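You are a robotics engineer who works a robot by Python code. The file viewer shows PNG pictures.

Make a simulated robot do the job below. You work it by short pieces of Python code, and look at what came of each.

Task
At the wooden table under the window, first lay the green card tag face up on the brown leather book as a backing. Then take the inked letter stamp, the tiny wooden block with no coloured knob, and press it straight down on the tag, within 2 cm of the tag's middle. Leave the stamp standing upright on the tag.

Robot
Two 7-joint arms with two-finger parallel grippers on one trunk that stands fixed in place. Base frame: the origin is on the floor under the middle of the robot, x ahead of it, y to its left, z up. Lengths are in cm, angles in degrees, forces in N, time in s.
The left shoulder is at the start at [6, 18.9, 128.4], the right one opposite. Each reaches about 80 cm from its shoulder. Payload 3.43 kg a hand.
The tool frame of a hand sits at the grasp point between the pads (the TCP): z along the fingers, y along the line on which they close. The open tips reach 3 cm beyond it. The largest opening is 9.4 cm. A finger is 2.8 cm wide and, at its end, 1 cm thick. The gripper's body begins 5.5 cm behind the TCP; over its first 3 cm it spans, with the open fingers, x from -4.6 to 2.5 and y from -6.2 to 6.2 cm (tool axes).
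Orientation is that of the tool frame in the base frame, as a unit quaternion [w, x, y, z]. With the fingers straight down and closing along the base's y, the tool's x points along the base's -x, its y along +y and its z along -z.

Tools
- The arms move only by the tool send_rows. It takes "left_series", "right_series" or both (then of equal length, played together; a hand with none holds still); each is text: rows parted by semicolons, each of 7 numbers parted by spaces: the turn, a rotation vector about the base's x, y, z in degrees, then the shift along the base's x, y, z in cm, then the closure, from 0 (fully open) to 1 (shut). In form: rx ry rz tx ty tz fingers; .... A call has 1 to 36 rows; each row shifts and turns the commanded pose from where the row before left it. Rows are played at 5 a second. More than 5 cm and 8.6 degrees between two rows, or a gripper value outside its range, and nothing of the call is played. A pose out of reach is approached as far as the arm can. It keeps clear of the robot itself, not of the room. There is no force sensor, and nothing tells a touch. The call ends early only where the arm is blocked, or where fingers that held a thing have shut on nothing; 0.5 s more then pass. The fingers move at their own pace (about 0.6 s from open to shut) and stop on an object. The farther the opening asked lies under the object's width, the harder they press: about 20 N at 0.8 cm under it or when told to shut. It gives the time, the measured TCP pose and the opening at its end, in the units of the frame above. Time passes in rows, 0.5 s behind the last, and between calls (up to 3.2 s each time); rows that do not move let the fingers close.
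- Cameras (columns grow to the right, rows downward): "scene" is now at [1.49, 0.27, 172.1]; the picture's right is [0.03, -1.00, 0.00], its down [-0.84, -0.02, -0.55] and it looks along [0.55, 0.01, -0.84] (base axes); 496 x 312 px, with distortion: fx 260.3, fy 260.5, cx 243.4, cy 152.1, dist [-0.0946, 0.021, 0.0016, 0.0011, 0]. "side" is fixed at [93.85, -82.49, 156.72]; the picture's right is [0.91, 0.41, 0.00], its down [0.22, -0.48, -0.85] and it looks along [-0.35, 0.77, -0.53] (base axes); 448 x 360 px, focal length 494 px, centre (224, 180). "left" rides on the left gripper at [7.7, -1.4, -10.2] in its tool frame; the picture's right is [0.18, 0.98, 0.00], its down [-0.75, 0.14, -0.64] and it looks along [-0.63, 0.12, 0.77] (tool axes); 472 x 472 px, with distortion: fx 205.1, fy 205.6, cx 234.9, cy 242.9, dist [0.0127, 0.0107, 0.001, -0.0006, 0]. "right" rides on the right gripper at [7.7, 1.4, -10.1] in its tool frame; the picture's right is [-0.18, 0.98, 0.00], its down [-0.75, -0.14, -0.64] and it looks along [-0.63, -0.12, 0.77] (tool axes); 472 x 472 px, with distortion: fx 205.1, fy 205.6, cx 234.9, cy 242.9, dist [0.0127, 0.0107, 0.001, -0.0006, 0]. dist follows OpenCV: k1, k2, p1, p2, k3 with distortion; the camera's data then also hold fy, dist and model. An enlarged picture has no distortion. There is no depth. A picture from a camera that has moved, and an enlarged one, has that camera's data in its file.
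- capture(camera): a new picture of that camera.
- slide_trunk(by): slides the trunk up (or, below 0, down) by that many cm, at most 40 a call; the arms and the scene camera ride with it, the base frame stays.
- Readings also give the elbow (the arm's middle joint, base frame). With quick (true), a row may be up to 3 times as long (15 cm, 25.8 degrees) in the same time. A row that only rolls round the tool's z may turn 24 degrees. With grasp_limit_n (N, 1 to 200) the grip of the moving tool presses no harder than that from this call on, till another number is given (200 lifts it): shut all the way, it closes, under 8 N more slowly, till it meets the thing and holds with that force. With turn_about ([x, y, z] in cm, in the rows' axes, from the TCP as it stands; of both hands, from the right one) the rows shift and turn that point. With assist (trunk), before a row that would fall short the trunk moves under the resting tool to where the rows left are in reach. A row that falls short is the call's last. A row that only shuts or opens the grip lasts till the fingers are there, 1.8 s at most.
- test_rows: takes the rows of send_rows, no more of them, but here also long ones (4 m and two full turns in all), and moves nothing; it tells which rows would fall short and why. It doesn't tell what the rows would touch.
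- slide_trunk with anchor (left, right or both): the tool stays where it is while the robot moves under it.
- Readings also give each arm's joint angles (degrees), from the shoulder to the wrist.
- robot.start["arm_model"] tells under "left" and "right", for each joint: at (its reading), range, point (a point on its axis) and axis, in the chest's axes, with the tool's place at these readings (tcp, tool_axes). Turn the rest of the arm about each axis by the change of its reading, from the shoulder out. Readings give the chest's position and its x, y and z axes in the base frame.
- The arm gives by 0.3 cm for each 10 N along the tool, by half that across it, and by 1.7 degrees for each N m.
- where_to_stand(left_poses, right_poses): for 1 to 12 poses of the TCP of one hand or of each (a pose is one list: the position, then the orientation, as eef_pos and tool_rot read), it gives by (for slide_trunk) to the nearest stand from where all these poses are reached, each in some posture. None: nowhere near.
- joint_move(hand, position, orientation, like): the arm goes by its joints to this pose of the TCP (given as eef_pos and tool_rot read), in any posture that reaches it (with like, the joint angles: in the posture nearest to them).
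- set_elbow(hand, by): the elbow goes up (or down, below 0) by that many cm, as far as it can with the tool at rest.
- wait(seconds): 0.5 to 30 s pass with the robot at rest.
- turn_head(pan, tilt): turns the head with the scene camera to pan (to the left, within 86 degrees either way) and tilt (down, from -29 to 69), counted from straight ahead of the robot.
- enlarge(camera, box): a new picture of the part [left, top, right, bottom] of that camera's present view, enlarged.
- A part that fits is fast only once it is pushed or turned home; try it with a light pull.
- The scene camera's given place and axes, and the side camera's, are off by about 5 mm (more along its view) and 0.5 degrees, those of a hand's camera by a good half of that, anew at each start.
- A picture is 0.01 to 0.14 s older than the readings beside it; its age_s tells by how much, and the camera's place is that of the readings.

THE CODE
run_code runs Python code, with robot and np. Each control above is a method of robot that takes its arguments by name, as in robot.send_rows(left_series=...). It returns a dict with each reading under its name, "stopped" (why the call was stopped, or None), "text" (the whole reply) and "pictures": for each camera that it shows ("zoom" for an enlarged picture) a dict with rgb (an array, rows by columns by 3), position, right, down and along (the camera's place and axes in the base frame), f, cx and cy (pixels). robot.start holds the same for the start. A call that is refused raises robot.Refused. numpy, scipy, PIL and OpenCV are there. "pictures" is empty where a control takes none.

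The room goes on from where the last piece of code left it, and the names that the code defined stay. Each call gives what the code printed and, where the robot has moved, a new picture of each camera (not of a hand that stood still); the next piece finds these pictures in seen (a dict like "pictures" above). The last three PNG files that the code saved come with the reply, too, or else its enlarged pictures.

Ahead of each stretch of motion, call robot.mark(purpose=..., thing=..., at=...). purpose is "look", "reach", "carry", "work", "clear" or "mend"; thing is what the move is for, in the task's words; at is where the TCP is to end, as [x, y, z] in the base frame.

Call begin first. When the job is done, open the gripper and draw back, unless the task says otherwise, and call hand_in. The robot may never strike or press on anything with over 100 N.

Request:
begin()

```text
The code runs in /workdir/runs/start0.
t: 0.0
left_eef_pos: [36.35, 26.63, 104.58]
left_tool_rot: [-0.001, 0.001, 1.0, 0.0]
left_finger_gap: 9.42
left_joint angles: [14.4, 22.2, 29.2, 113.0, 0.0, 15.5, -14.4]
left_elbow: [25.63, 23.79, 150.38]
right_eef_pos: [42.29, -11.31, 111.13]
right_tool_rot: [-0.001, 0.0, 1.0, 0.0]
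right_finger_gap: 9.43
right_joint angles: [-11.7, 17.2, 29.6, 98.3, 0.0, 34.9, 11.7]
right_elbow: [23.91, -14.89, 152.07]
trunk travel left (down, up): [-85.6, 13.4]
chest position: [0.19, 0.03, 128.4]
chest axes: [[1.0, 0.0, -0.0015], [0.0, 1.0, -0.0005], [0.0015, 0.0005, 1.0]]
head pan, tilt: [1.5, 56.7]
at 0 s; pictures: scene, right, left, side
```

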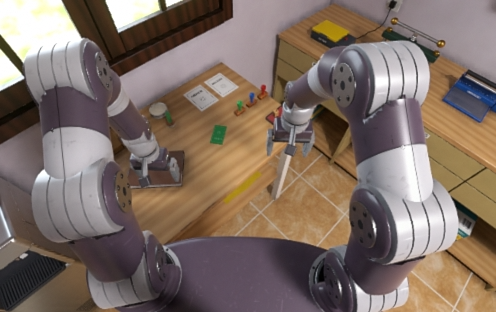

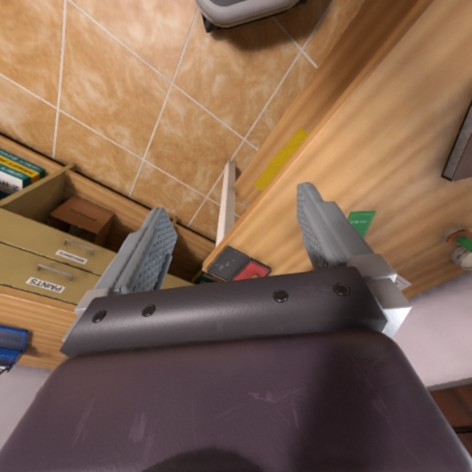

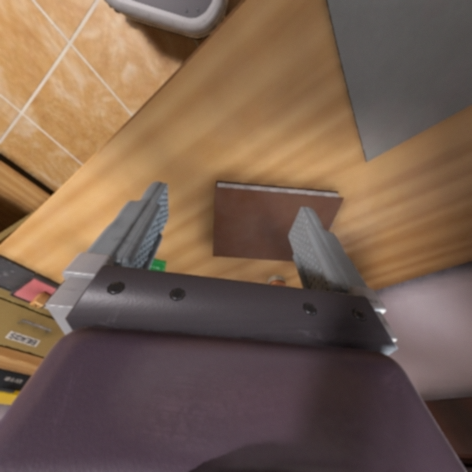

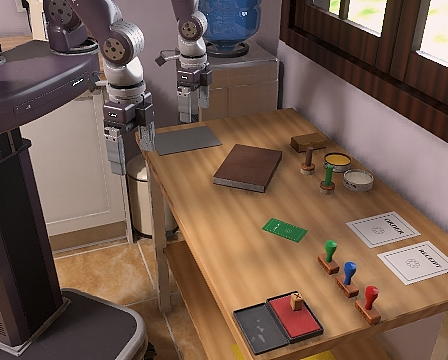

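```python
import json
print(robot.start.keys())
for k,v in robot.start['pictures'].items():
    print(k,{a:(b if a!='rgb' else b.shape) for a,b in v.items()})
print(robot.start['arm_model'])
z1=robot.enlarge(camera='side',box=[250,200,320,256])
z2=robot.enlarge(camera='side',box=[260,275,335,335])
z3=robot.enlarge(camera='side',box=[200,130,300,210])
for z in (z1,z2,z3): print(z['text'])
```

```text
dict_keys(['stopped', 'text', 't', 'left_eef_pos', 'left_tool_rot', 'left_finger_gap', 'left_joint angles', 'left_elbow', 'right_eef_pos', 'right_tool_rot', 'right_finger_gap', 'right_joint angles', 'right_elbow', 'trunk travel left (down, up)', 'chest position', 'chest axes', 'head pan, tilt', 'pictures', 'arm_model'])
scene {'position': array([  1.49,   0.27, 172.1 ]), 'right': array([ 2.700e-02, -9.996e-01,  4.000e-04]), 'down': array([-0.8368, -0.0228, -0.547 ]), 'along': array([ 0.5469,  0.0144, -0.8371]), 'f': 260.3, 'cx': 243.4, 'cy': 152.1, 'fy': 260.5, 'dist': array([-0.0946,  0.021 ,  0.0016,  0.0011,  0.    ]), 'model': 'radial', 'age_s': 0.07, 'rgb': (312, 496, 3)}
right {'position': array([ 34.67, -10.05, 121.35]), 'right': array([1.836e-01, 9.830e-01, 5.000e-04]), 'down': array([ 0.7545, -0.1413,  0.641 ]), 'along': array([ 0.6301, -0.1173, -0.7676]), 'f': 205.1, 'cx': 234.9, 'cy': 242.9, 'fy': 205.6, 'dist': array([ 0.0127,  0.0107,  0.001 , -0.0006,  0.    ]), 'model': 'radial', 'age_s': 0.084, 'rgb': (472, 472, 3)}
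left {'position': array([ 28.59,  25.34, 114.68]), 'right': array([-0.184 ,  0.9829, -0.0011]), 'down': array([0.7543, 0.1419, 0.641 ]), 'along': array([ 0.6302,  0.117 , -0.7675]), 'f': 205.1, 'cx': 234.9, 'cy': 242.9, 'fy': 205.6, 'dist': array([ 0.0127,  0.0107,  0.001 , -0.0006,  0.    ]), 'model': 'radial', 'age_s': 0.082, 'rgb': (472, 472, 3)}
side {'position': array([ 93.85, -82.49, 156.72]), 'right': array([0.9127, 0.4087, 0.    ]), 'down': array([ 0.2161, -0.4825, -0.8488]), 'along': array([-0.3469,  0.7746, -0.5287]), 'f': 494.5, 'cx': 224.0, 'cy': 180.0, 'age_s': 0.072, 'rgb': (360, 448, 3)}
{'left': {'at': [14.39, 22.23, 29.22, 112.98, 0.02, 15.55, -14.41], 'range': [[-129.0, 129.0], [-18.0, 155.0], [-26.0, 95.0], [2.0, 147.0], [-164.0, 164.0], [-115.0, 55.0], [-172.0, 172.0]], 'point': [[5.82, 18.83, -9.94], [5.8, 18.82, 0.06], [11.6, 20.31, 14.76], [25.7, 23.93, 21.97], [31.2, 25.34, 14.57], [36.01, 26.57, -3.14], [36.03, 26.58, -10.14]], 'axis': [[-0.0015, -0.0005, 1.0], [-0.2485, 0.9686, 0.0001], [-0.2485, 0.9686, 0.0001], [-0.2485, 0.9686, 0.0001], [-0.2615, -0.0671, 0.9629], [-0.2488, 0.9686, 0.0], [-0.002, -0.0005, 1.0]], 'slides': [False, False, False, False, False, False, False], 'tcp': [36.05, 26.58, -23.64], 'tool_axes': [[-1.0, 0.0, -0.002], [0.0, 1.0, 0.0005], [0.002, 0.0005, -1.0]]}, 'right': {'at': [-11.66, 17.17, 29.6, 98.34, -0.01, 34.86, 11.67], 'range': [[-129.0, 129.0], [-18.0, 155.0], [-26.0, 95.0], [2.0, 147.0], [-164.0, 164.0], [-115.0, 55.0], [-172.0, 172.0]], 'point': [[5.82, -18.94, -9.96], [5.8, -18.94, 0.04], [10.37, -18.0, 15.22], [24.01, -15.19, 23.59], [31.65, -13.61, 18.48], [41.98, -11.48, 3.41], [41.99, -11.47, -3.59]], 'axis': [[0.0015, 0.0005, -1.0], [-0.2021, 0.9794, 0.0001], [-0.2021, 0.9794, 0.0001], [-0.2021, 0.9794, 0.0001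], [0.5615, 0.116, -0.8193], [-0.2023, 0.9793, 0.0], [0.0021, 0.0004, -1.0]], 'slides': [False, False, False, False, False, False, False], 'tcp': [42.02, -11.47, -17.09], 'tool_axes': [[-1.0, -0.0001, -0.0021], [-0.0001, 1.0, 0.0004], [0.0021, 0.0004, -1.0]]}}
6.40 times; it has an f, cx and cy of its own
5.97 times; it has an f, cx and cy of its own
4.48 times; it has an f, cx and cy of its own
at 0 s; pictures: 002_zoom.png, 003_zoom.png, 004_zoom.png
```

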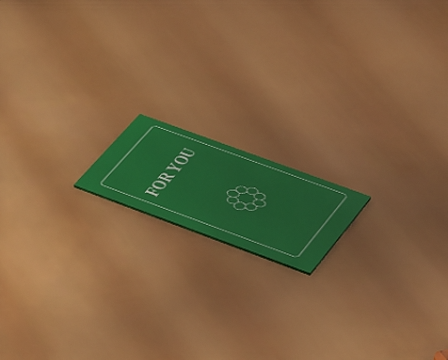

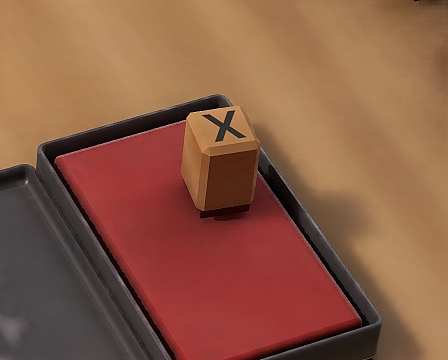

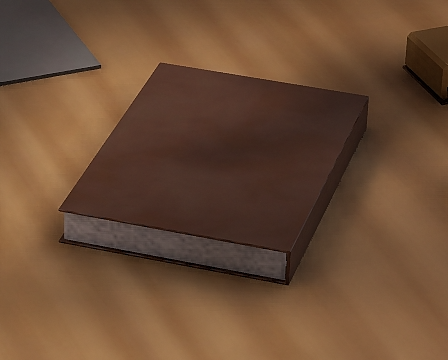

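```python
s1=robot.enlarge(camera='scene',box=[190,115,250,155])
s2=robot.enlarge(camera='scene',box=[235,85,305,135])
s3=robot.enlarge(camera='scene',box=[115,135,205,200])
for z in (s1,s2,s3,z1,z2,z3):
    v=z['pictures']['zoom'];print(z['text'],{a:(b if a!='rgb' else b.shape) for a,b in v.items()})
```

```text
7.75 times; it has an f, cx and cy of its own {'position': array([  1.49,   0.27, 172.1 ]), 'right': array([ 2.700e-02, -9.996e-01,  4.000e-04]), 'down': array([-0.8368, -0.0228, -0.547 ]), 'along': array([ 0.5469,  0.0144, -0.8371]), 'f': 2016.3, 'cx': 430.7, 'cy': 289.0, 'age_s': 0.07, 'rgb': (312, 496, 3)}
6.14 times; it has an f, cx and cy of its own {'position': array([  1.49,   0.27, 172.1 ]), 'right': array([ 2.700e-02, -9.996e-01,  4.000e-04]), 'down': array([-0.8368, -0.0228, -0.547 ]), 'along': array([ 0.5469,  0.0144, -0.8371]), 'f': 1598.6, 'cx': 82.6, 'cy': 416.6, 'age_s': 0.07, 'rgb': (312, 496, 3)}
4.67 times; it has an f, cx and cy of its own {'position': array([  1.49,   0.27, 172.1 ]), 'right': array([ 2.700e-02, -9.996e-01,  4.000e-04]), 'down': array([-0.8368, -0.0228, -0.547 ]), 'along': array([ 0.5469,  0.0144, -0.8371]), 'f': 1216.4, 'cx': 646.3, 'cy': 82.5, 'age_s': 0.07, 'rgb': (312, 496, 3)}
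6.40 times; it has an f, cx and cy of its own {'position': array([ 93.85, -82.49, 156.72]), 'right': array([0.9127, 0.4087, 0.    ]), 'down': array([ 0.2161, -0.4825, -0.8488]), 'along': array([-0.3469,  0.7746, -0.5287]), 'f': 3165.1, 'cx': -166.4, 'cy': -127.2, 'age_s': 0.072, 'rgb': (360, 448, 3)}
5.97 times; it has an f, cx and cy of its own {'position': array([ 93.85, -82.49, 156.72]), 'right': array([0.9127, 0.4087, 0.    ]), 'down': array([ 0.2161, -0.4825, -0.8488]), 'along': array([-0.3469,  0.7746, -0.5287]), 'f': 2954.1, 'cx': -215.0, 'cy': -566.7, 'age_s': 0.072, 'rgb': (360, 448, 3)}
4.48 times; it has an f, cx and cy of its own {'position': array([ 93.85, -82.49, 156.72]), 'right': array([0.9127, 0.4087, 0.    ]), 'down': array([ 0.2161, -0.4825, -0.8488]), 'along': array([-0.3469,  0.7746, -0.5287]), 'f': 2215.6, 'cx': 107.5, 'cy': 224.8, 'age_s': 0.072, 'rgb': (360, 448, 3)}
at 0 s; pictures: 005_zoom.png, 006_zoom.png, 007_zoom.png
```

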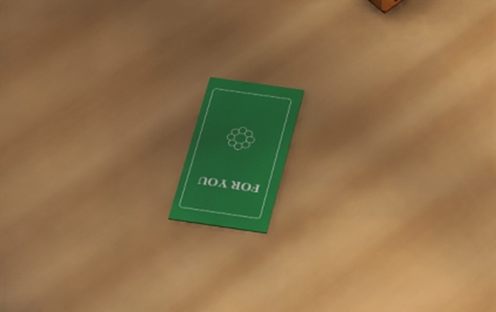

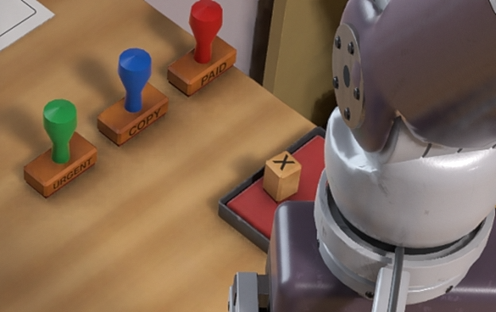

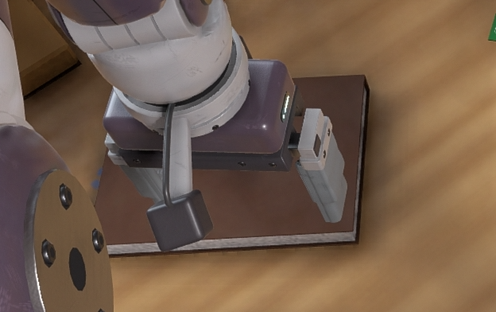

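```python
import cv2
from PIL import Image
def ray(p,u,v):
    if 'dist' in p:
        K=np.array([[p['f'],0,p['cx']],[0,p['fy'],p['cy']],[0,0,1]])
        x,y=cv2.undistortPoints(np.array([[[u,v]]],float),K,np.array(p['dist'],float))[0,0]
    else:
        x=(u-p['cx'])/p['f'];y=(v-p['cy'])/p['f']
    d=np.array(p['along'])+x*np.array(p['right'])+y*np.array(p['down'])
    return np.array(p['position'],float),d/np.linalg.norm(d)
def tri(*rs):
    A=np.zeros((3,3));b=np.zeros(3)
    for o,d in rs:
        M=np.eye(3)-np.outer(d,d);A+=M;b+=M@o
    X=np.linalg.solve(A,b)
    return X,[np.linalg.norm(np.cross(X-o,d)) for o,d in rs]
def onz(p,u,v,z):
    o,d=ray(p,u,v);return o+d*(z-o[2])/d[2]
def proj(p,X):
    d=np.array(X,float)-p['position'];c=np.array([d@p['right'],d@p['down'],d@p['along']])
    if 'dist' in p:
        K=np.array([[p['f'],0,p['cx']],[0,p['fy'],p['cy']],[0,0,1]])
        return cv2.projectPoints(c[None],np.zeros(3),np.zeros(3),K,np.array(p['dist'],float))[0].ravel()
    return np.array([p['cx']+p['f']*c[0]/c[2],p['cy']+p['f']*c[1]/c[2]])
Z=lambda z:z['pictures']['zoom']
np.set_printoptions(precision=2,suppress=True)
# tag corners
for a,b in [((139,114),(168.5,218)),((74,185),(266.5,232)),((310,272),(304,90)),((370.5,196),(210,77.5))]:
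    print('tag',tri(ray(Z(z1),*a),ray(Z(s1),*b)))
print('stamp top',tri(ray(Z(z2),223,125),ray(Z(s2),284,162)))
print('book',tri(ray(Z(z3),58,210),ray(Z(s3),357,233)),tri(ray(Z(z3),290,251),ray(Z(s3),365,75)))
h1=robot.enlarge(camera='right',box=[325,190,405,270])
h2=robot.enlarge(camera='left',box=[195,150,355,310])
h3=robot.enlarge(camera='left',box=[0,250,80,330])
```

```text
tag (array([63.72, 15.76, 82.35]), [np.float64(0.6444869510251726), np.float64(0.6444869510251762)])
tag (array([62.98, 10.38, 82.32]), [np.float64(0.6375846841052277), np.float64(0.6375846841052195)])
tag (array([72.8 ,  8.98, 82.34]), [np.float64(0.6185413603768112), np.float64(0.6185413603767933)])
tag (array([73.57, 14.39, 82.33]), [np.float64(0.6204802572690318), np.float64(0.6204802572690276)])
stamp top (array([ 78.67, -12.34,  86.73]), [np.float64(0.6004015939141247), np.float64(0.6004015939141236)])
book (array([43.25, 23.96, 84.74]), [np.float64(0.501731733207748), np.float64(0.5017317332077602)]) (array([58.09, 25.56, 84.76]), [np.float64(0.6015615809982569), np.float64(0.6015615809982672)])
at 0 s; pictures: 008_zoom.png, 009_zoom.png, 010_zoom.png
```

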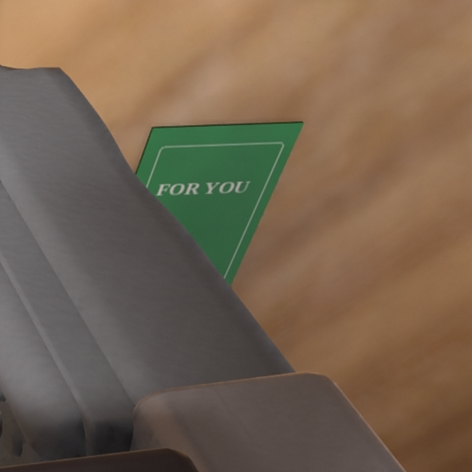

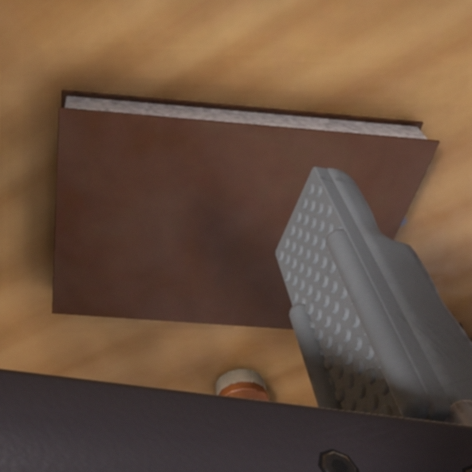

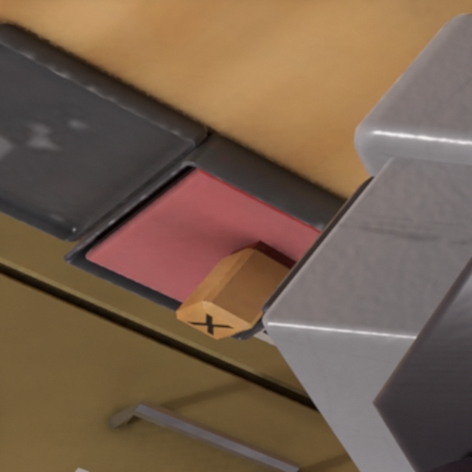

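```python
from scipy.spatial.transform import Rotation as R
def quat(Rm):
    q=R.from_matrix(Rm).as_quat();return [q[3],q[0],q[1],q[2]]
def q2m(q): return R.from_quat([q[1],q[2],q[3],q[0]]).as_matrix()
R0=np.diag([-1.,1,-1])
def ori(yaw,lean):  # lean>0: fingers point outward along yaw direction
    return R.from_euler('z',yaw,degrees=True).as_matrix()@R.from_euler('y',-lean,degrees=True).as_matrix()@R0
print(ori(0,30)[:,2])
for name,hand,pos,yaw in [('tag','left',[68.3,12.4,85.3],-8),('tag near','left',[65.5,12.8,85.3],-8)]:
    for lean in (0,5,10,15,20,30):
        Rm=ori(yaw,lean); p=np.array(pos)-[0,0,3]-3*Rm[:,2]
        try:
            r=robot.where_to_stand(**{hand+'_poses':[list(map(float,p))+list(map(float,quat(Rm)))]})
            print(name,lean,r['text'])
        except Exception as e: print(e)
f1=robot.enlarge(camera='side',box=[90,110,175,185])
f2=robot.enlarge(camera='side',box=[160,70,235,130])
f3=robot.enlarge(camera='right',box=[270,170,370,270])
```

```text
[ 0.5   0.   -0.87]
tag 0 by: None
tag 5 by: None
tag 10 by: None
tag 15 by: None
tag 20 by: -20.0
tag 30 by: -20.0
tag near 0 by: None
tag near 5 by: None
tag near 10 by: -20.0
tag near 15 by: -20.0
tag near 20 by: -20.0
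tag near 30 by: -20.0
at 0 s; pictures: scene, side, 023_zoom.png, 024_zoom.png, 025_zoom.png
```

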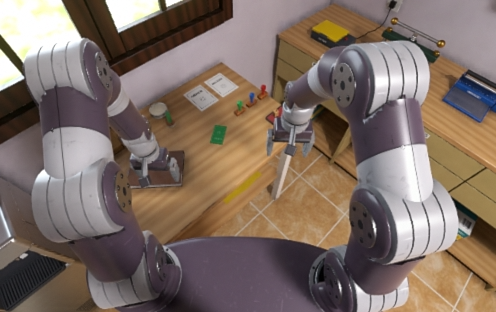

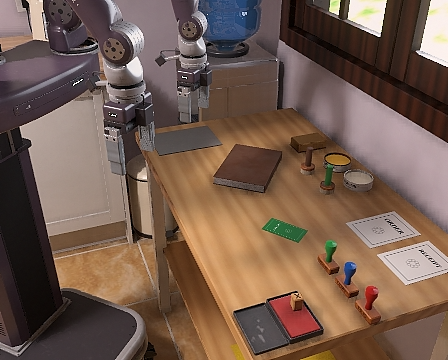

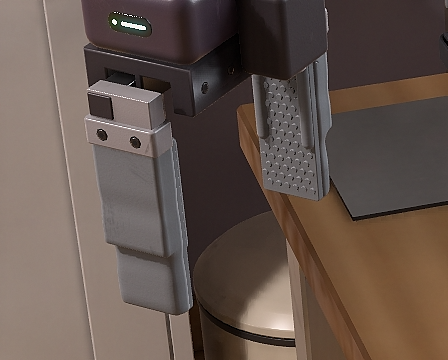

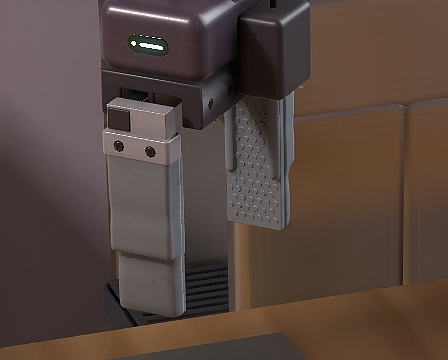

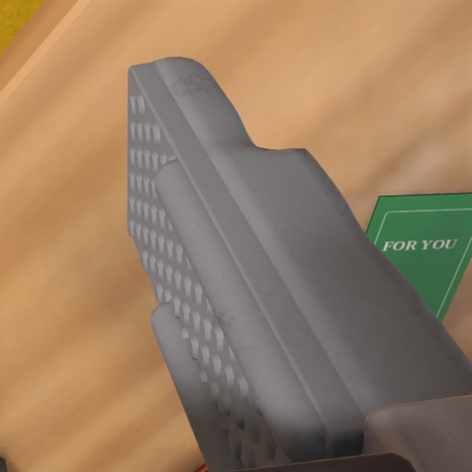

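```python
from scipy.optimize import least_squares
AM=robot.start['arm_model']
CH0=np.array(robot.start['chest position']);CA=np.array(robot.start['chest axes']).T
def fk(hand,q,chest=CH0,pts=False):
    m=AM[hand];Rm=np.eye(3);t=np.zeros(3);P=[]
    for i in range(7):
        a=np.array(m['axis'][i]);a/=np.linalg.norm(a);p=np.array(m['point'][i])
        P.append(chest+CA@(Rm@p+t))
        Ri=R.from_rotvec(a*np.radians(q[i]-m['at'][i])).as_matrix()
        t=t+Rm@(p-Ri@p);Rm=Rm@Ri
    pos=chest+CA@(Rm@np.array(m['tcp'])+t);Ro=CA@Rm@np.array(m['tool_axes']).T
    return (pos,Ro,P) if pts else (pos,Ro)
def ik(hand,pos,Rm,chest,q0=None):
    m=AM[hand];lo,hi=np.array(m['range']).T
    q0=np.array(m['at'] if q0 is None else q0,float)
    def f(q):
        p,Ro=fk(hand,q,chest)
        return np.r_[p-pos,np.degrees(R.from_matrix(Ro@Rm.T).as_rotvec())*0.5,(q-q0)*0.001]
    s=least_squares(f,np.clip(q0,lo+1,hi-1),bounds=(lo,hi))
    return s.x,np.linalg.norm(s.fun[:6])
print(fk('left',AM['left']['at']))
for dz in (-15,-20,-25):
  for x,y in [(68.3,12.4),(66,12.7),(64.7,12.9)]:
    for lean in (0,5,10,15):
        Rm=ori(-8,lean);p=np.array([x,y,82.3])-3*Rm[:,2]
        print(dz,x,lean,*ik('left',p,Rm,CH0+[0,0,dz]))
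S0=robot.start['pictures']
print('table edge',onz(S0['side'],137,134,82.2),onz(S0['side'],250,358,82.2),onz(S0['side'],291,108,82.2))
for uv in [(58,210),(290,251),(368,96),(160,63)]: print(onz(Z(z3),*uv,84.75))
```

```text
(array([ 36.2 ,  26.6 , 104.69]), array([[-1.,  0.,  0.],
       [-0.,  1.,  0.],
       [-0.,  0., -1.]]))
-15 68.3 0 [ -5.91  86.49 -12.26  44.36   0.    55.    -2.09] 4.316476906292005
-15 68.3 5 [ -5.84  87.98 -12.26  40.94   0.22  55.    -2.27] 2.301353460418139
-15 68.3 10 [ -5.76  89.85 -12.2   36.9    0.47  55.    -2.47] 0.33283238541937127
-15 68.3 15 [-5.68 78.48 -0.12 43.7   0.88 42.96 -2.88] 0.0010159461222632288
-15 66 0 [ -5.85  84.64 -12.26  48.37   0.    55.    -2.15] 2.794869494526674
-15 66 5 [ -5.78  85.97 -12.23  45.18   0.23  55.    -2.35] 0.7378794748712675
-15 66 10 [-5.69 76.51  0.67 45.87  0.55 46.97 -2.65] 0.0009499555801613743
-15 66 15 [-5.61 70.1   5.24 54.13  1.06 35.56 -3.17] 0.0006048463269176993
-15 64.7 0 [ -5.79  83.56 -12.25  50.69   0.    55.    -2.22] 1.9542059529008347
-15 64.7 5 [-5.71 79.28 -1.36 42.29  0.24 54.8  -2.43] 0.0012024228369333118
-15 64.7 10 [-5.62 71.73  3.68 51.87  0.61 42.74 -2.79] 0.0007099458918276712
-15 64.7 15 [-5.53 66.31  7.7  58.86  1.2  32.15 -3.4 ] 0.0004895555469294285
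-20 68.3 0 [ -5.91  78.97 -12.26  51.01   0.    55.    -2.09] 4.727253629421695
-20 68.3 5 [ -5.84  80.06 -12.26  48.19   0.22  55.    -2.27] 2.6473563827435207
-20 68.3 10 [ -5.76  81.4  -12.23  44.96   0.47  55.    -2.47] 0.592243119869045
-20 68.3 15 [-5.68 71.53  0.48 46.98  0.83 46.03 -2.82] 0.0008906627458664266
-20 66 0 [ -5.85  76.91 -12.26  55.18   0.    55.    -2.15] 3.301571777765054
-20 66 5 [ -5.78  77.83 -12.25  52.58   0.23  55.    -2.34] 1.191502721450336
-20 66 10 [-5.69 69.84  1.04 48.83  0.52 50.3  -2.6 ] 0.0008528790980005336
-20 66 15 [-5.61 63.6   5.24 56.93  0.98 39.25 -3.07] 0.0005612791570463124
-20 64.7 0 [ -5.79  75.72 -12.25  57.56   0.    55.    -2.22] 2.5143722087866385
-20 64.7 5 [ -5.71  76.53 -12.2   55.07   0.24  55.    -2.42] 0.38996266948880204
-20 64.7 10 [-5.62 65.3   3.73 54.57  0.57 46.42 -2.74] 0.0006569909602407253
-20 64.7 15 [-5.53 59.9   7.48 61.57  1.08 36.07 -3.26] 0.00046020873880047125
-25 68.3 0 [ -5.91  71.92 -12.26  56.67   0.    55.    -2.09] 5.5125626864397095
-25 68.3 5 [ -5.84  72.69 -12.26  54.27   0.22  55.    -2.26] 3.3955560868600103
-25 68.3 10 [ -5.77  73.66 -12.25  51.61   0.47  55.    -2.46] 1.2914499708001437
-25 68.3 15 [-5.68 66.48 -0.12 47.95  0.77 50.72 -2.73] 0.0008827649963419176
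-25 66 0 [ -5.85  69.69 -12.26  60.91   0.    55.    -2.15] 4.178831503501791
-25 66 5 [ -5.78  70.31 -12.25  58.72   0.23  55.    -2.34] 2.040160504741793
-25 66 10 [-5.69 65.61 -1.24 50.64  0.49 55.   -2.55] 0.0011313240116553201
-25 66 15 [-5.61 58.53  4.32 57.99  0.89 44.18 -2.95] 0.0005624462399221472
-25 64.7 0 [ -5.79  68.42 -12.26  63.32   0.    55.    -2.22] 3.4432470951042484
-25 64.7 5 [ -5.71  68.94 -12.25  61.25   0.24  55.    -2.42] 1.2946913949746348
-25 64.7 10 [-5.62 60.37  2.82 55.44  0.53 51.39 -2.67] 0.0006593272567401322
-25 64.7 15 [-5.53 54.78  6.41 62.71  0.97 41.12 -3.12] 0.00046284220691161776
table edge [ 6.43 41.38 82.2 ] [ 74.1  -26.89  82.2 ] [47.   83.11 82.2 ]
[43.11 23.28 84.75]
[57.89 24.72 84.75]
[55.99 45.23 84.75]
[41.26 43.88 84.75]
at 0 s; pictures: none, as the robot has not moved
```

```python
from PIL import ImageDraw
def crop(p,box,k,name,pts=None,segs=None,grid=10):
    im=Image.fromarray(p['rgb']).crop(box).resize(((box[2]-box[0])*k,(box[3]-box[1])*k),Image.BICUBIC)
    d=ImageDraw.Draw(im)
    T=lambda uv:((uv[0]-box[0]+.5)*k,(uv[1]-box[1]+.5)*k)
    if grid:
        for u in range(-(-box[0]//grid)*grid,box[2],grid):
            x=T((u,0))[0];d.line([x,0,x,6],fill='yellow');d.text((x+1,6),str(u),fill='yellow')
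        for v in range(-(-box[1]//grid)*grid,box[3],grid):
            y=T((0,v))[1];d.line([0,y,6,y],fill='yellow');d.text((7,y-4),str(v),fill='yellow')
    for X in (pts if pts is not None else []):
        x,y=T(proj(p,X));d.ellipse([x-2,y-2,x+2,y+2],outline='cyan')
    for A,B in (segs or []): d.line([*T(proj(p,A)),*T(proj(p,B))],fill='cyan')
    im.save(name)
crop(Z(z2),(160,90,290,235),6,'a.png')
crop(Z(s2),(245,135,325,220),10,'b.png')
h4=robot.enlarge(camera='right',box=[200,225,280,305])
crop(Z(h4),(0,0,472,472),2,'c.png',grid=50)
```

```text
at 0 s; pictures: a.png, b.png, c.png
```

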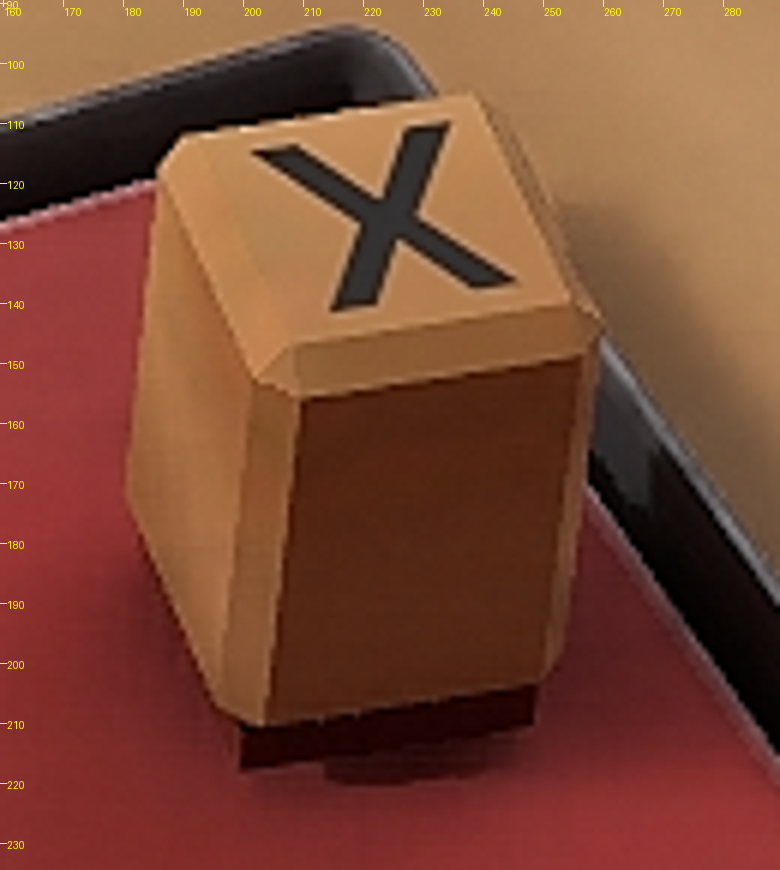

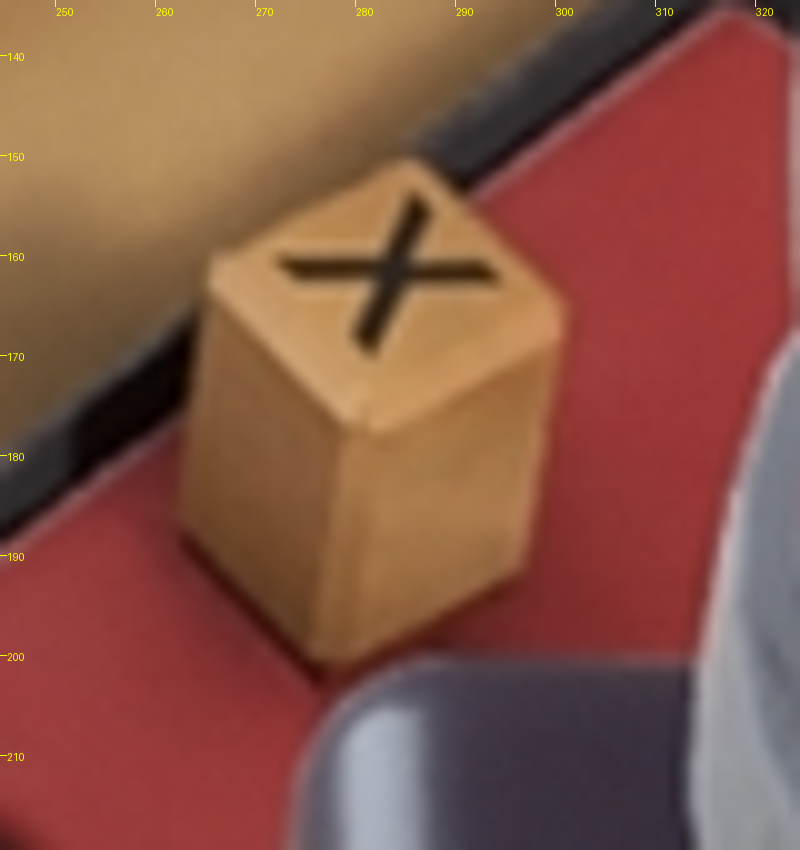

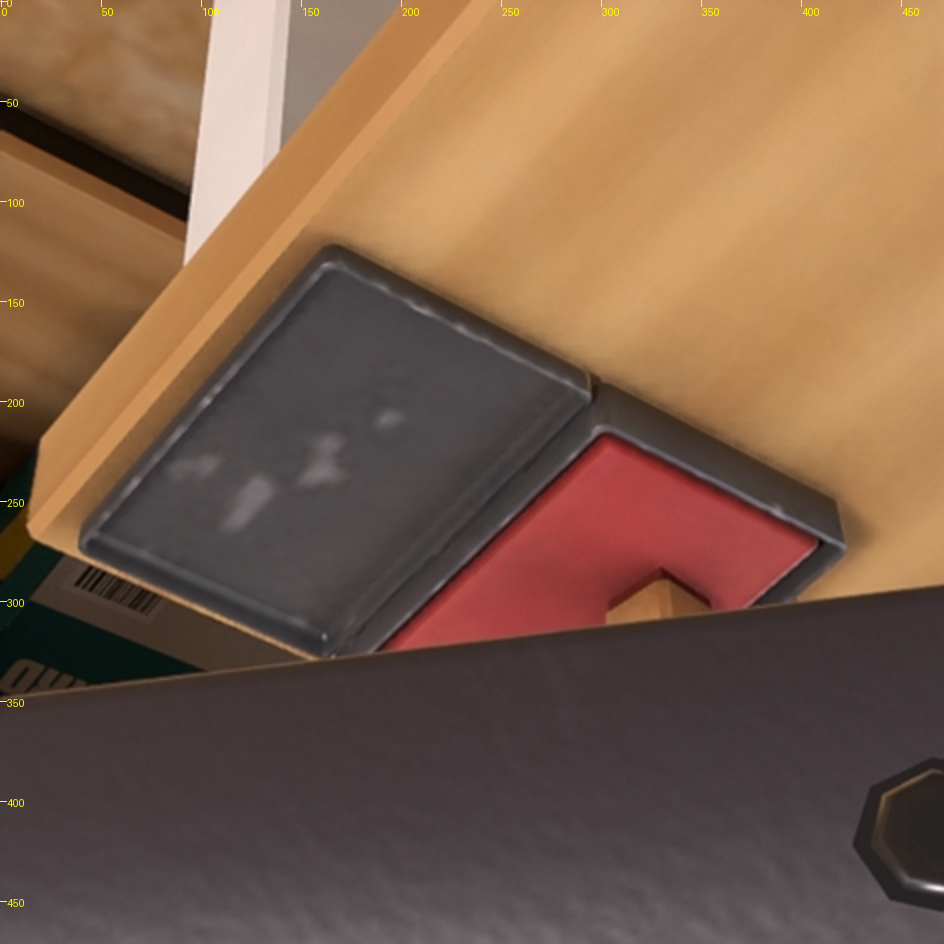

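```python
obs=[('side',Z(z1),'A',139,114),('side',Z(z1),'B',74,185),('side',Z(z1),'C',310,272),('side',Z(z1),'D',370.5,196),
('scene',Z(s1),'A',168.5,218),('scene',Z(s1),'B',266.5,232),('scene',Z(s1),'C',304,90),('scene',Z(s1),'D',210,77.5),
('right',Z(h1),'B',152.5,127.5),('right',Z(h1),'A',303.5,122),
('side',Z(z2),'X',223.5,125.3),('scene',Z(s2),'X',283.7,161.5),('left',Z(h3),'X',209,324),
('side',Z(z3),'P',58,210),('side',Z(z3),'Q',290,251),('side',Z(z3),'R',160,63),
('scene',Z(s3),'P',357,233),('scene',Z(s3),'Q',365,75),
('left',Z(h2),'P',58,108),('left',Z(h2),'Q',53,312),('left',Z(h2),'R',439,141),
('side',Z(z2),'I',54,157),('scene',Z(s2),'I',226,205),('right',Z(h4),'I',302,215),('left',Z(h3),'I',196,169)]
def adj(p,c):
    M=np.array([p['right'],p['down'],p['along']]).T
    M2=M@R.from_rotvec(np.radians(c[3:])).as_matrix()
    q=dict(p);q['position']=p['position']+M@c[:3];q['right'],q['down'],q['along']=M2.T;return q
def BA(obs,extra=None):
    cams=['side','scene','left','right'];names=sorted({o[2] for o in obs})
    X0=[tri(*[ray(o[1],o[3],o[4]) for o in obs if o[2]==n])[0] for n in names]
    sig={'side':[.4,.4,.8,.35,.35,.35],'scene':[.4,.4,.8,.35,.35,.35],'left':[.25,.25,.4,.25,.25,.25],'right':[.25,.25,.4,.25,.25,.25]}
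    def un(x): return {c:x[6*i:6*i+6] for i,c in enumerate(cams)},{n:x[24+3*i:27+3*i] for i,n in enumerate(names)}
    def f(x):
        C,X=un(x);r=[C[c]/sig[c] for c in cams]
        for c,p,n,u,v in obs: r.append((proj(adj(p,C[c]),X[n])-[u,v])/max(1.5,p['f']*0.0008))
        if extra: r.append(extra(C,X))
        return np.concatenate(r)
    s=least_squares(f,np.r_[np.zeros(24),np.ravel(X0)])
    sd=np.sqrt(np.diag(np.linalg.inv(s.jac.T@s.jac)))
    return *un(s.x),un(sd)[1],s
C,X,SD,s=BA(obs)
print(C);[print(n,X[n],SD[n]) for n in X];print(s.fun)
p=adj(Z(z2),C['side']);zt=X['X'][2]
c=[onz(p,*uv,zt) for uv in [(190,111.5),(208,146.5),(254.5,139.5),(237,105)]]
for i in range(4):
    d=c[(i+1)%4]-c[i];print(c[i],np.linalg.norm(d),np.degrees(np.arctan2(d[1],d[0])))
for h in np.arange(2.2,3.4,.1): print(round(h,1),proj(p,c[1]-[0,0,h]))
```

```text
{'side': array([ 0.63, -0.06,  2.49,  0.32, -0.31,  0.54]), 'scene': array([ 0.44,  0.34, -4.29, -0.7 ,  0.37,  2.51]), 'left': array([-0.25, -0.11, -0.12, -0.43, -0.36,  0.15]), 'right': array([ 0.19,  0.09,  0.65, -0.43,  0.14, -0.95])}
A [62.86 15.27 82.96] [0.33 0.24 0.39]
B [62.08  9.9  83.01] [0.32 0.23 0.39]
C [71.75  7.98 83.17] [0.35 0.24 0.38]
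D [72.6  13.36 83.2 ] [0.36 0.25 0.39]
I [ 72.38 -12.38  84.52] [0.34 0.24 0.34]
P [42.58 24.4  85.05] [0.28 0.24 0.44]
Q [57.41 25.6  85.08] [0.33 0.25 0.4 ]
R [40.82 44.68 85.13] [0.29 0.47 0.54]
X [ 77.73 -12.7   87.28] [0.35 0.25 0.33]
[  1.58  -0.16   3.11   0.92  -0.88   1.54   1.1    0.84  -5.37  -2.01
   1.07   7.18  -0.99  -0.43  -0.29  -1.71  -1.45   0.59   0.76   0.36
   1.63  -1.7    0.56  -3.8   -0.71   0.33  -1.64   0.4   -2.53   1.96
  -0.95   0.78  -0.74  -0.76  -2.33  -3.85  -1.99  -2.59  -0.72  -0.98
  -1.05  -1.47  -0.2   -0.09  -0.21   4.11 -15.51  -7.86  -5.12  -4.17
   0.16  -0.45   1.46  -0.67   0.34  -0.32   1.4   -1.75  -0.33   2.37
   0.9   -1.12  -1.13   0.33  -0.14  -0.27   3.97  -6.18  21.66  17.4
   1.69   1.94   4.84   4.78]
[ 76.46 -12.13  87.28] 1.5881588130968338 -51.74852670177101
[ 77.45 -13.38  87.28] 1.53290745954197 34.91080197752335
[ 78.7  -12.5   87.28] 1.5662150266698203 127.19701704832353
[ 77.76 -11.26  87.28] 1.5631095616327484 -145.8403430331493
2.2 [203.57 196.65]
2.3 [203.37 198.89]
2.4 [203.18 201.13]
2.5 [202.98 203.37]
2.6 [202.78 205.6 ]
2.7 [202.58 207.83]
2.8 [202.39 210.06]
2.9 [202.19 212.29]
3.0 [201.99 214.51]
3.1 [201.8  216.73]
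3.2 [201.6  218.95]
3.3 [201.4  221.16]
at 0 s; pictures: none, as the robot has not moved
```

```python
obs=[o for o in obs if not(o[0]=='scene' and o[2]=='I')]
C,X,SD,s=BA(obs)
print(C);[print(n,X[n],SD[n]) for n in X];print(s.fun)
for dz in (-15,-22,-30):
  for yaw in (36,-54):
    for lean in (45,55,65,75):
        Rm=ori(yaw,lean);p=X['X']-[0,0,1.2]-2.2*Rm[:,2]
        print(dz,yaw,lean,*ik('right',p,Rm,CH0+[0,0,dz]))
```

```text
{'side': array([ 0.06, -0.09,  0.12,  0.04,  0.19, -0.15]), 'scene': array([-0.08,  0.21, -0.9 , -0.36,  0.07,  0.08]), 'left': array([-0.13,  0.04,  0.2 ,  0.04,  0.09,  0.15]), 'right': array([ 0.05, -0.02,  0.03, -0.05,  0.03, -0.18])}
A [63.61 16.25 81.86] [0.34 0.25 0.41]
B [62.86 10.78 81.83] [0.33 0.24 0.4 ]
C [72.72  9.35 81.88] [0.36 0.25 0.4 ]
D [73.5  14.8  81.85] [0.37 0.26 0.41]
I [ 73.09 -12.74  83.14] [0.35 0.25 0.35]
P [43.   24.68 84.13] [0.28 0.24 0.45]
Q [57.93 26.18 84.16] [0.34 0.26 0.41]
R [41.11 45.64 84.11] [0.3  0.49 0.57]
X [ 78.58 -12.19  86.39] [0.36 0.25 0.34]
[ 0.14 -0.23  0.16  0.12  0.55 -0.42 -0.21  0.53 -1.12 -1.04  0.19  0.22
 -0.53  0.17  0.51  0.15  0.34  0.59  0.2  -0.06  0.07 -0.19  0.12 -0.72
  0.41 -0.55  0.3  -0.1  -0.01  0.    0.07 -0.06 -0.01  0.18  0.4  -0.04
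 -0.   -0.01  0.05  0.07  0.12 -0.19 -0.25 -0.12 -0.23 -0.01  0.22 -0.26
  0.15  0.01 -0.25  0.36 -0.02  0.16 -0.1   0.09 -0.87 -0.45 -0.03  0.66
 -0.36 -0.12 -0.01  0.6   0.04  0.08 -0.09  0.08  0.2   0.36 -0.04 -0.28]
-15 36 45 [  2.44 101.76 -12.29  19.62  42.29  39.8  -63.72] 1.3306128721741275
-15 36 55 [   4.13  104.64  -12.22   19.84 -119.01  -36.97   99.06] 0.2448430214782809
-15 36 65 [  5.48 102.58  -9.01  26.94 -91.86 -36.91  71.85] 0.0065104888378859594
-15 36 75 [  6.38 111.82 -12.14  19.88 -78.95 -41.44  62.12] 0.13992080213303612
-15 -54 45 [-16.49 100.11 -12.3   21.98 -49.69  55.    91.62] 6.62597652072323
-15 -54 55 [-18.22 102.05 -12.31  23.31 -62.33  55.   100.95] 6.565163676795439
-15 -54 65 [-19.09 104.07 -12.3   24.92 -74.69  55.   109.84] 7.049370915738602
-15 -54 75 [-19.01 107.56 -12.3   23.08 -85.32  55.   115.51] 8.220335059604098
-22 36 45 [  2.56  95.   -12.26  19.64  37.68  45.82 -57.5 ] 0.4260738218092718
-22 36 55 [   4.18   84.86   -6.01   38.42 -112.87  -35.     91.42] 0.0032464287613895152
-22 36 65 [  5.48  83.13  -1.91  43.46 -86.29 -36.98  64.88] 0.0019368485905390791
-22 36 75 [  6.41  85.27   1.38  41.89 -69.63 -44.02  49.4 ] 0.0013945476819828637
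-22 -54 45 [-16.19  90.62 -12.3   29.99 -49.33  55.    90.28] 6.109124834974997
-22 -54 55 [-17.86  92.7  -12.3   30.9  -61.72  55.    99.09] 5.892238081855081
-22 -54 65 [-18.72  94.98 -12.3   31.84 -73.79  55.   107.42] 6.299743541485091
-22 -54 75 [-18.66  99.1  -12.3   28.73 -84.14  55.   112.37] 7.436647431979364
-30 36 45 [  2.58  87.28 -12.24  19.67  33.81  52.2  -51.6 ] 0.2806052465668629
-30 36 55 [  4.19  67.59  14.93  25.16  56.02  39.6  -74.65] 0.0006220796975431838
-30 36 65 [  5.48  71.27  -0.84  50.21 -91.68 -36.91  71.62] 0.0017045205631589142
-30 36 75 [  6.41  71.33   4.04  50.67 -72.12 -43.2   52.83] 0.0011039759079874486
-30 -54 45 [-15.87  80.2  -12.31  37.87 -48.67  55.    88.07] 6.544607996224856
-30 -54 55 [-17.52  82.22 -12.3   38.61 -60.76  55.    96.32] 6.109367738615791
-30 -54 65 [-18.41  84.43 -12.3   39.45 -72.64  55.   104.28] 6.312298708595261
-30 -54 75 [-18.44  88.08 -12.29  37.21 -83.15  55.   109.6 ] 7.264733617210753
at 0 s; pictures: none, as the robot has not moved
```

```python
from scipy.spatial.transform import Slerp
from scipy.interpolate import CubicSpline, PchipInterpolator
cmd={h:[np.array(robot.start[h+'_eef_pos'],float),q2m(robot.start[h+'_tool_rot']),0.0] for h in('left','right')}
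def plan(hand,way,n,ease=True,ts=None):
    # way: list of (pos,R,grip)
    W=[cmd[hand]]+[list(w) for w in way]
    P=np.array([w[0] for w in W],float)
    if ts is None:
        d=[max(np.linalg.norm(P[i+1]-P[i])/5,np.degrees(R.from_matrix(W[i+1][1]@W[i][1].T).magnitude())/8.6,1e-3) for i in range(len(W)-1)]
        ts=np.r_[0,np.cumsum(d)]/np.sum(d)
    u=np.linspace(0,1,n+1)
    if ease: u=0.5*u+0.5*(3*u**2-2*u**3)
    u=np.clip(u,0,ts[-1])
    ps=PchipInterpolator(ts,P)(u);Rs=Slerp(ts,R.from_matrix([w[1] for w in W]))(u);gs=np.interp(u,ts,[w[2] for w in W])
    rows=[np.r_[np.degrees((Rs[i+1]*Rs[i].inv()).as_rotvec()),ps[i+1]-ps[i],gs[i+1]] for i in range(n)]
    return dict(hand=hand,rows=np.array(rows),end=[P[-1],W[-1][1],W[-1][2]],ps=ps,Rs=Rs)
txt=lambda rows:'; '.join(' '.join('%.4f'%x for x in r) for r in rows)
def test(*pl,**k): 
    r=robot.test_rows(**{p['hand']+'_series':txt(p['rows']) for p in pl},**k);print(r['text']);return r
def go(*pl,**k):
    global last
    last=robot.send_rows(**{p['hand']+'_series':txt(p['rows']) for p in pl},**k)
    for p in pl: cmd[p['hand']]=list(p['end'])
    print(last['text'],last['stopped']);print('cmd',{p['hand']:p['end'][0] for p in pl});return last
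Rt=ori(-8.3,14)
tagc=np.mean([X[k] for k in 'ABCD'],0);ul=np.array([np.cos(np.radians(-8.3)),np.sin(np.radians(-8.3)),0])
gp=tagc-1.3*ul-[0,0,.12]-Rt@np.array([1.4,0,3]);print(tagc,gp)
for dz in(-15,-17,-20):
    for h in (0,5): print(dz,h,*ik('left',gp+[0,0,h],Rt,CH0+[0,0,dz]))
pl=plan('left',[(gp+[0,0,5+17],Rt,0.0)],11);print(np.abs(pl['rows']).max(0));test(pl)
print('chest front',[onz(S0['scene'],*uv,118) for uv in [(240,237),(175,245),(320,248)]])
k1=robot.enlarge(camera='left',box=[120,165,200,245]);k2=robot.enlarge(camera='left',box=[265,185,345,265])
for k,n,sg in((k1,'a.png',-1),(k2,'b.png',1)):
    P0,Rr=cmd['left'][:2]
    crop(Z(k),(100,70,400,370),3,n,pts=[P0+Rr@np.array([sx*1.4,sg*4.71,3]) for sx in(-1,1)],grid=20)
```

```text
[68.17 12.8  81.86] [67.51 12.89 84.99]
-15 0 [-5.29 80.02 -1.02 41.97  1.03 45.06 -3.65] 0.0011296389602883903
-15 5 [-5.29 72.89 -0.27 45.45  0.98 47.96 -3.58] 0.0009711622808117899
-17 0 [-5.29 76.89 -0.53 43.68  1.01 45.99 -3.63] 0.0010421295012085804
-17 5 [-5.29 70.62 -0.34 46.13  0.96 49.62 -3.54] 0.0009518571020015282
-20 0 [-5.29 72.89 -0.27 45.45  0.98 47.96 -3.58] 0.0009711622808117899
-20 5 [-5.29 67.78 -0.79 46.46  0.92 52.58 -3.48] 0.0009570396205884952
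[0.12 1.6  0.92 3.54 1.56 0.27 0.  ]
every row is in reach
chest front [array([ 15.93,   1.34, 118.  ]), array([ 13.82,  14.57, 118.  ]), array([ 14.02, -14.98, 118.  ])]
at 0 s; pictures: scene, side, a.png, b.png
```

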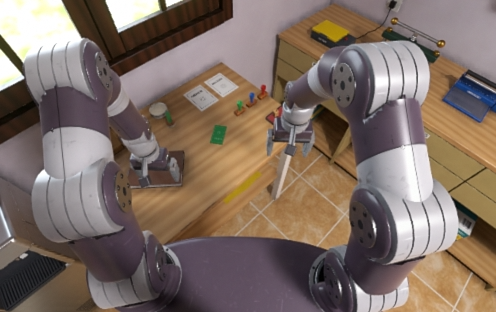

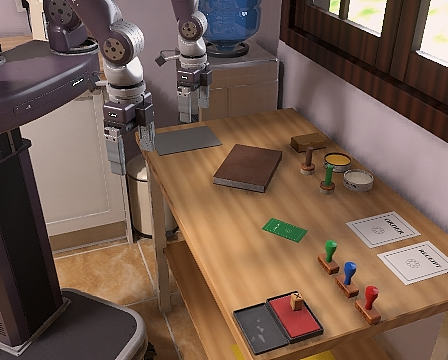

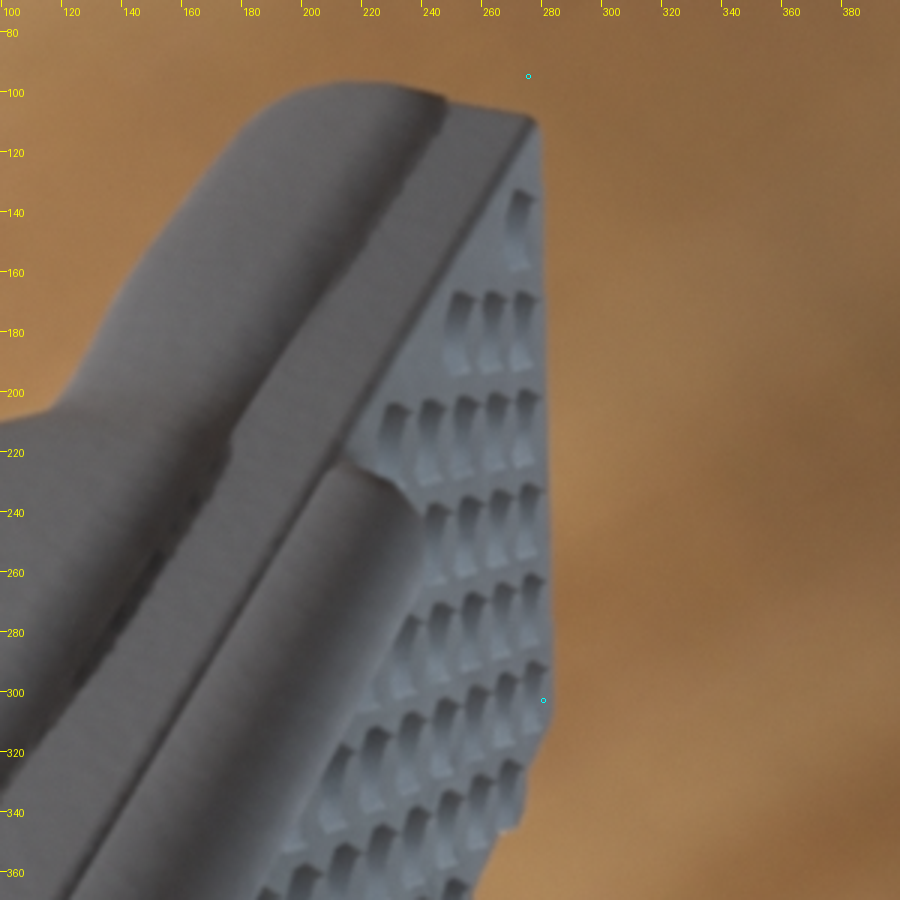

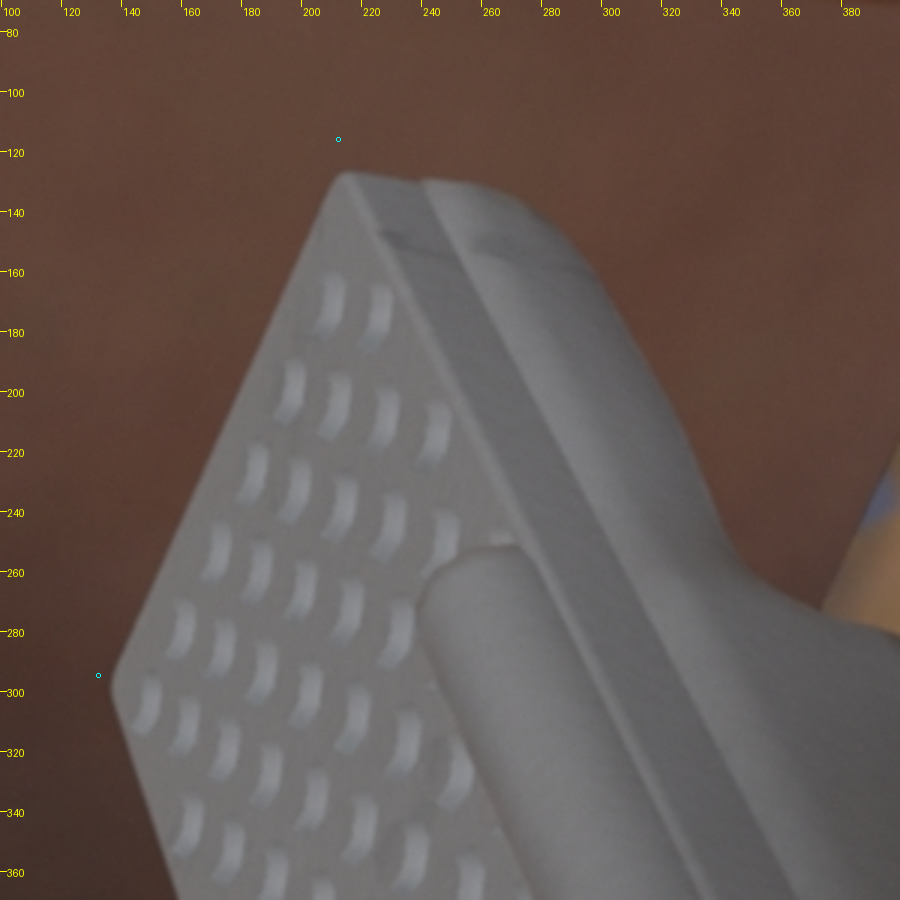

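```python
PL0=[cmd['left'][0].copy(),cmd['left'][1].copy()]
robot.mark(purpose='reach',thing='green card tag',at=[float(x) for x in gp])
go(pl)
r=robot.slide_trunk(by=-17);print(r['text']);last=r
for h in cmd: cmd[h][0]=cmd[h][0]+[0,0,-17]
print(cmd['left'][0])
```

```text
t: 2.8
left_eef_pos: [67.6, 12.84, 106.97]
left_tool_rot: [0.122, 0.067, 0.99, -0.008]
left_finger_gap: 9.42
left_joint angles: [-5.4, 69.0, 1.9, 45.6, 0.8, 49.4, -3.0]
left_elbow: [36.74, 16.25, 136.01]
right_eef_pos: [42.28, -11.31, 111.16]
right_tool_rot: [-0.001, 0.0, 1.0, 0.0]
right_finger_gap: 9.43
right_joint angles: [-11.8, 17.0, 29.6, 98.5, -0.1, 34.9, 11.8]
right_elbow: [24.22, -15.3, 152.13]
left joints allow a turn about the tool's z of: [170.0, -170.0]
trunk travel left (down, up): [-85.6, 13.4]
chest position: [0.18, 0.09, 128.4]
chest axes: [[1.0, 0.0, -0.0022], [0.0, 1.0, -0.0001], [0.0022, 0.0001, 1.0]]
head pan, tilt: [1.5, 56.7] None
cmd {'left': array([ 67.51,  12.89, 106.99])}
t: 5.5
left_eef_pos: [67.64, 12.85, 90.01]
left_tool_rot: [0.122, 0.067, 0.99, -0.008]
left_finger_gap: 9.42
left_joint angles: [-5.4, 69.0, 2.0, 45.3, 0.8, 49.5, -3.0]
left_elbow: [36.85, 15.96, 118.83]
right_eef_pos: [42.33, -11.35, 94.3]
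right_tool_rot: [-0.001, 0.0, 1.0, 0.0]
right_finger_gap: 9.43
right_joint angles: [-11.7, 16.9, 29.7, 98.3, -0.1, 35.1, 11.8]
right_elbow: [23.99, -15.17, 134.81]
trunk travel left (down, up): [-68.6, 30.4]
chest position: [0.23, -0.07, 111.31]
chest axes: [[1.0, 0.0, -0.0022], [0.0, 1.0, 0.0], [0.0022, 0.0, 1.0]]
head pan, tilt: [1.5, 56.7]
[67.51 12.89 89.99]
at 6 s; pictures: scene, right, left, side
```

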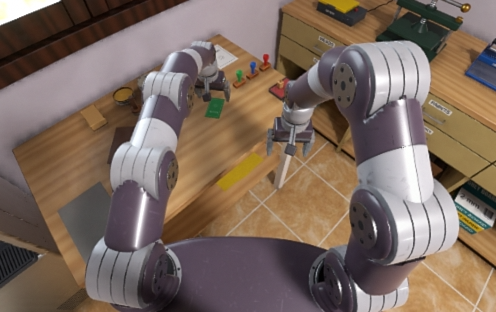

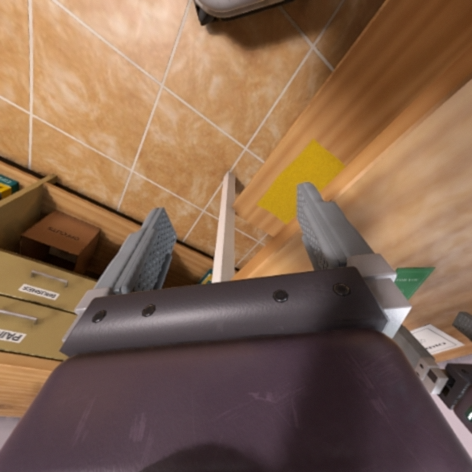

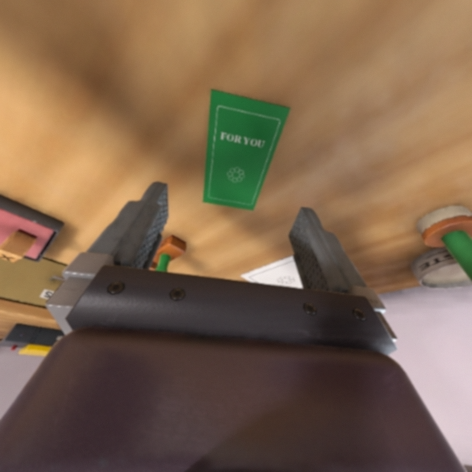

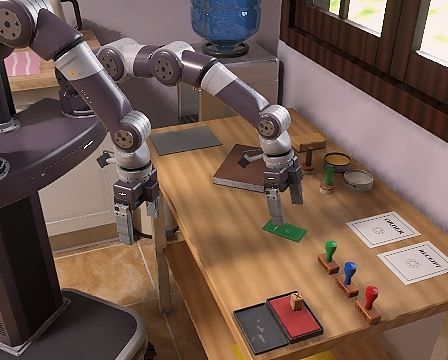

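```python
m1=robot.enlarge(camera='left',box=[175,75,320,220])
m2=robot.enlarge(camera='left',box=[200,55,300,155])
m3=robot.enlarge(camera='side',box=[245,185,325,250])
def green_corners(p):
    a=p['rgb'].astype(float);g=(a[...,1]-a[...,0])/(a.sum(2)+20)
    m=(g>0.03).astype(np.uint8);m=cv2.morphologyEx(m,cv2.MORPH_CLOSE,np.ones((5,5)))
    c=max(cv2.findContours(m,cv2.RETR_EXTERNAL,cv2.CHAIN_APPROX_NONE)[0],key=cv2.contourArea)
    ap=cv2.approxPolyDP(cv2.convexHull(c),10,True)[:,0].astype(float);c=c[:,0].astype(float);L=[];cen=ap.mean(0)
    for i in range(len(ap)):
        A,B=ap[i],ap[(i+1)%len(ap)];d=(B-A)/np.linalg.norm(B-A);n=np.array([-d[1],d[0]])
        t=(c-A)@d/np.linalg.norm(B-A);sel=(abs((c-A)@n)<4)&(t>.08)&(t<.92)
        vx,vy,x0,y0=cv2.fitLine(c[sel].astype(np.float32),cv2.DIST_HUBER,0,.01,.01).ravel();n=np.array([-vy,vx]);n*=np.sign(n@(np.array([x0,y0])-cen));L.append((n,n@[x0,y0]+.5))
    return np.array([np.linalg.solve([L[i-1][0],L[i][0]],[L[i-1][1],L[i][1]]) for i in range(len(L))])
for z in (m1,z1,s1): print(green_corners(Z(z)))
crop(Z(m2),(30,140,130,240),8,'a.png');crop(Z(m3),(0,0,448,360),2,'b.png',grid=50);crop(Z(m1),(0,0,472,472),2,'c.png',grid=50)
```

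```text
[[116.43  45.33]
 [375.52 106.09]
 [255.19 438.57]
 [ 88.44 410.77]]
[[ 71.68 185.63]
 [139.23 113.13]
 [371.76 196.55]
 [309.84 274.74]]
[[209.49  76.12]
 [304.19  89.37]
 [266.36 233.12]
 [167.14 218.77]]
at 6 s; pictures: a.png, b.png, c.png
```

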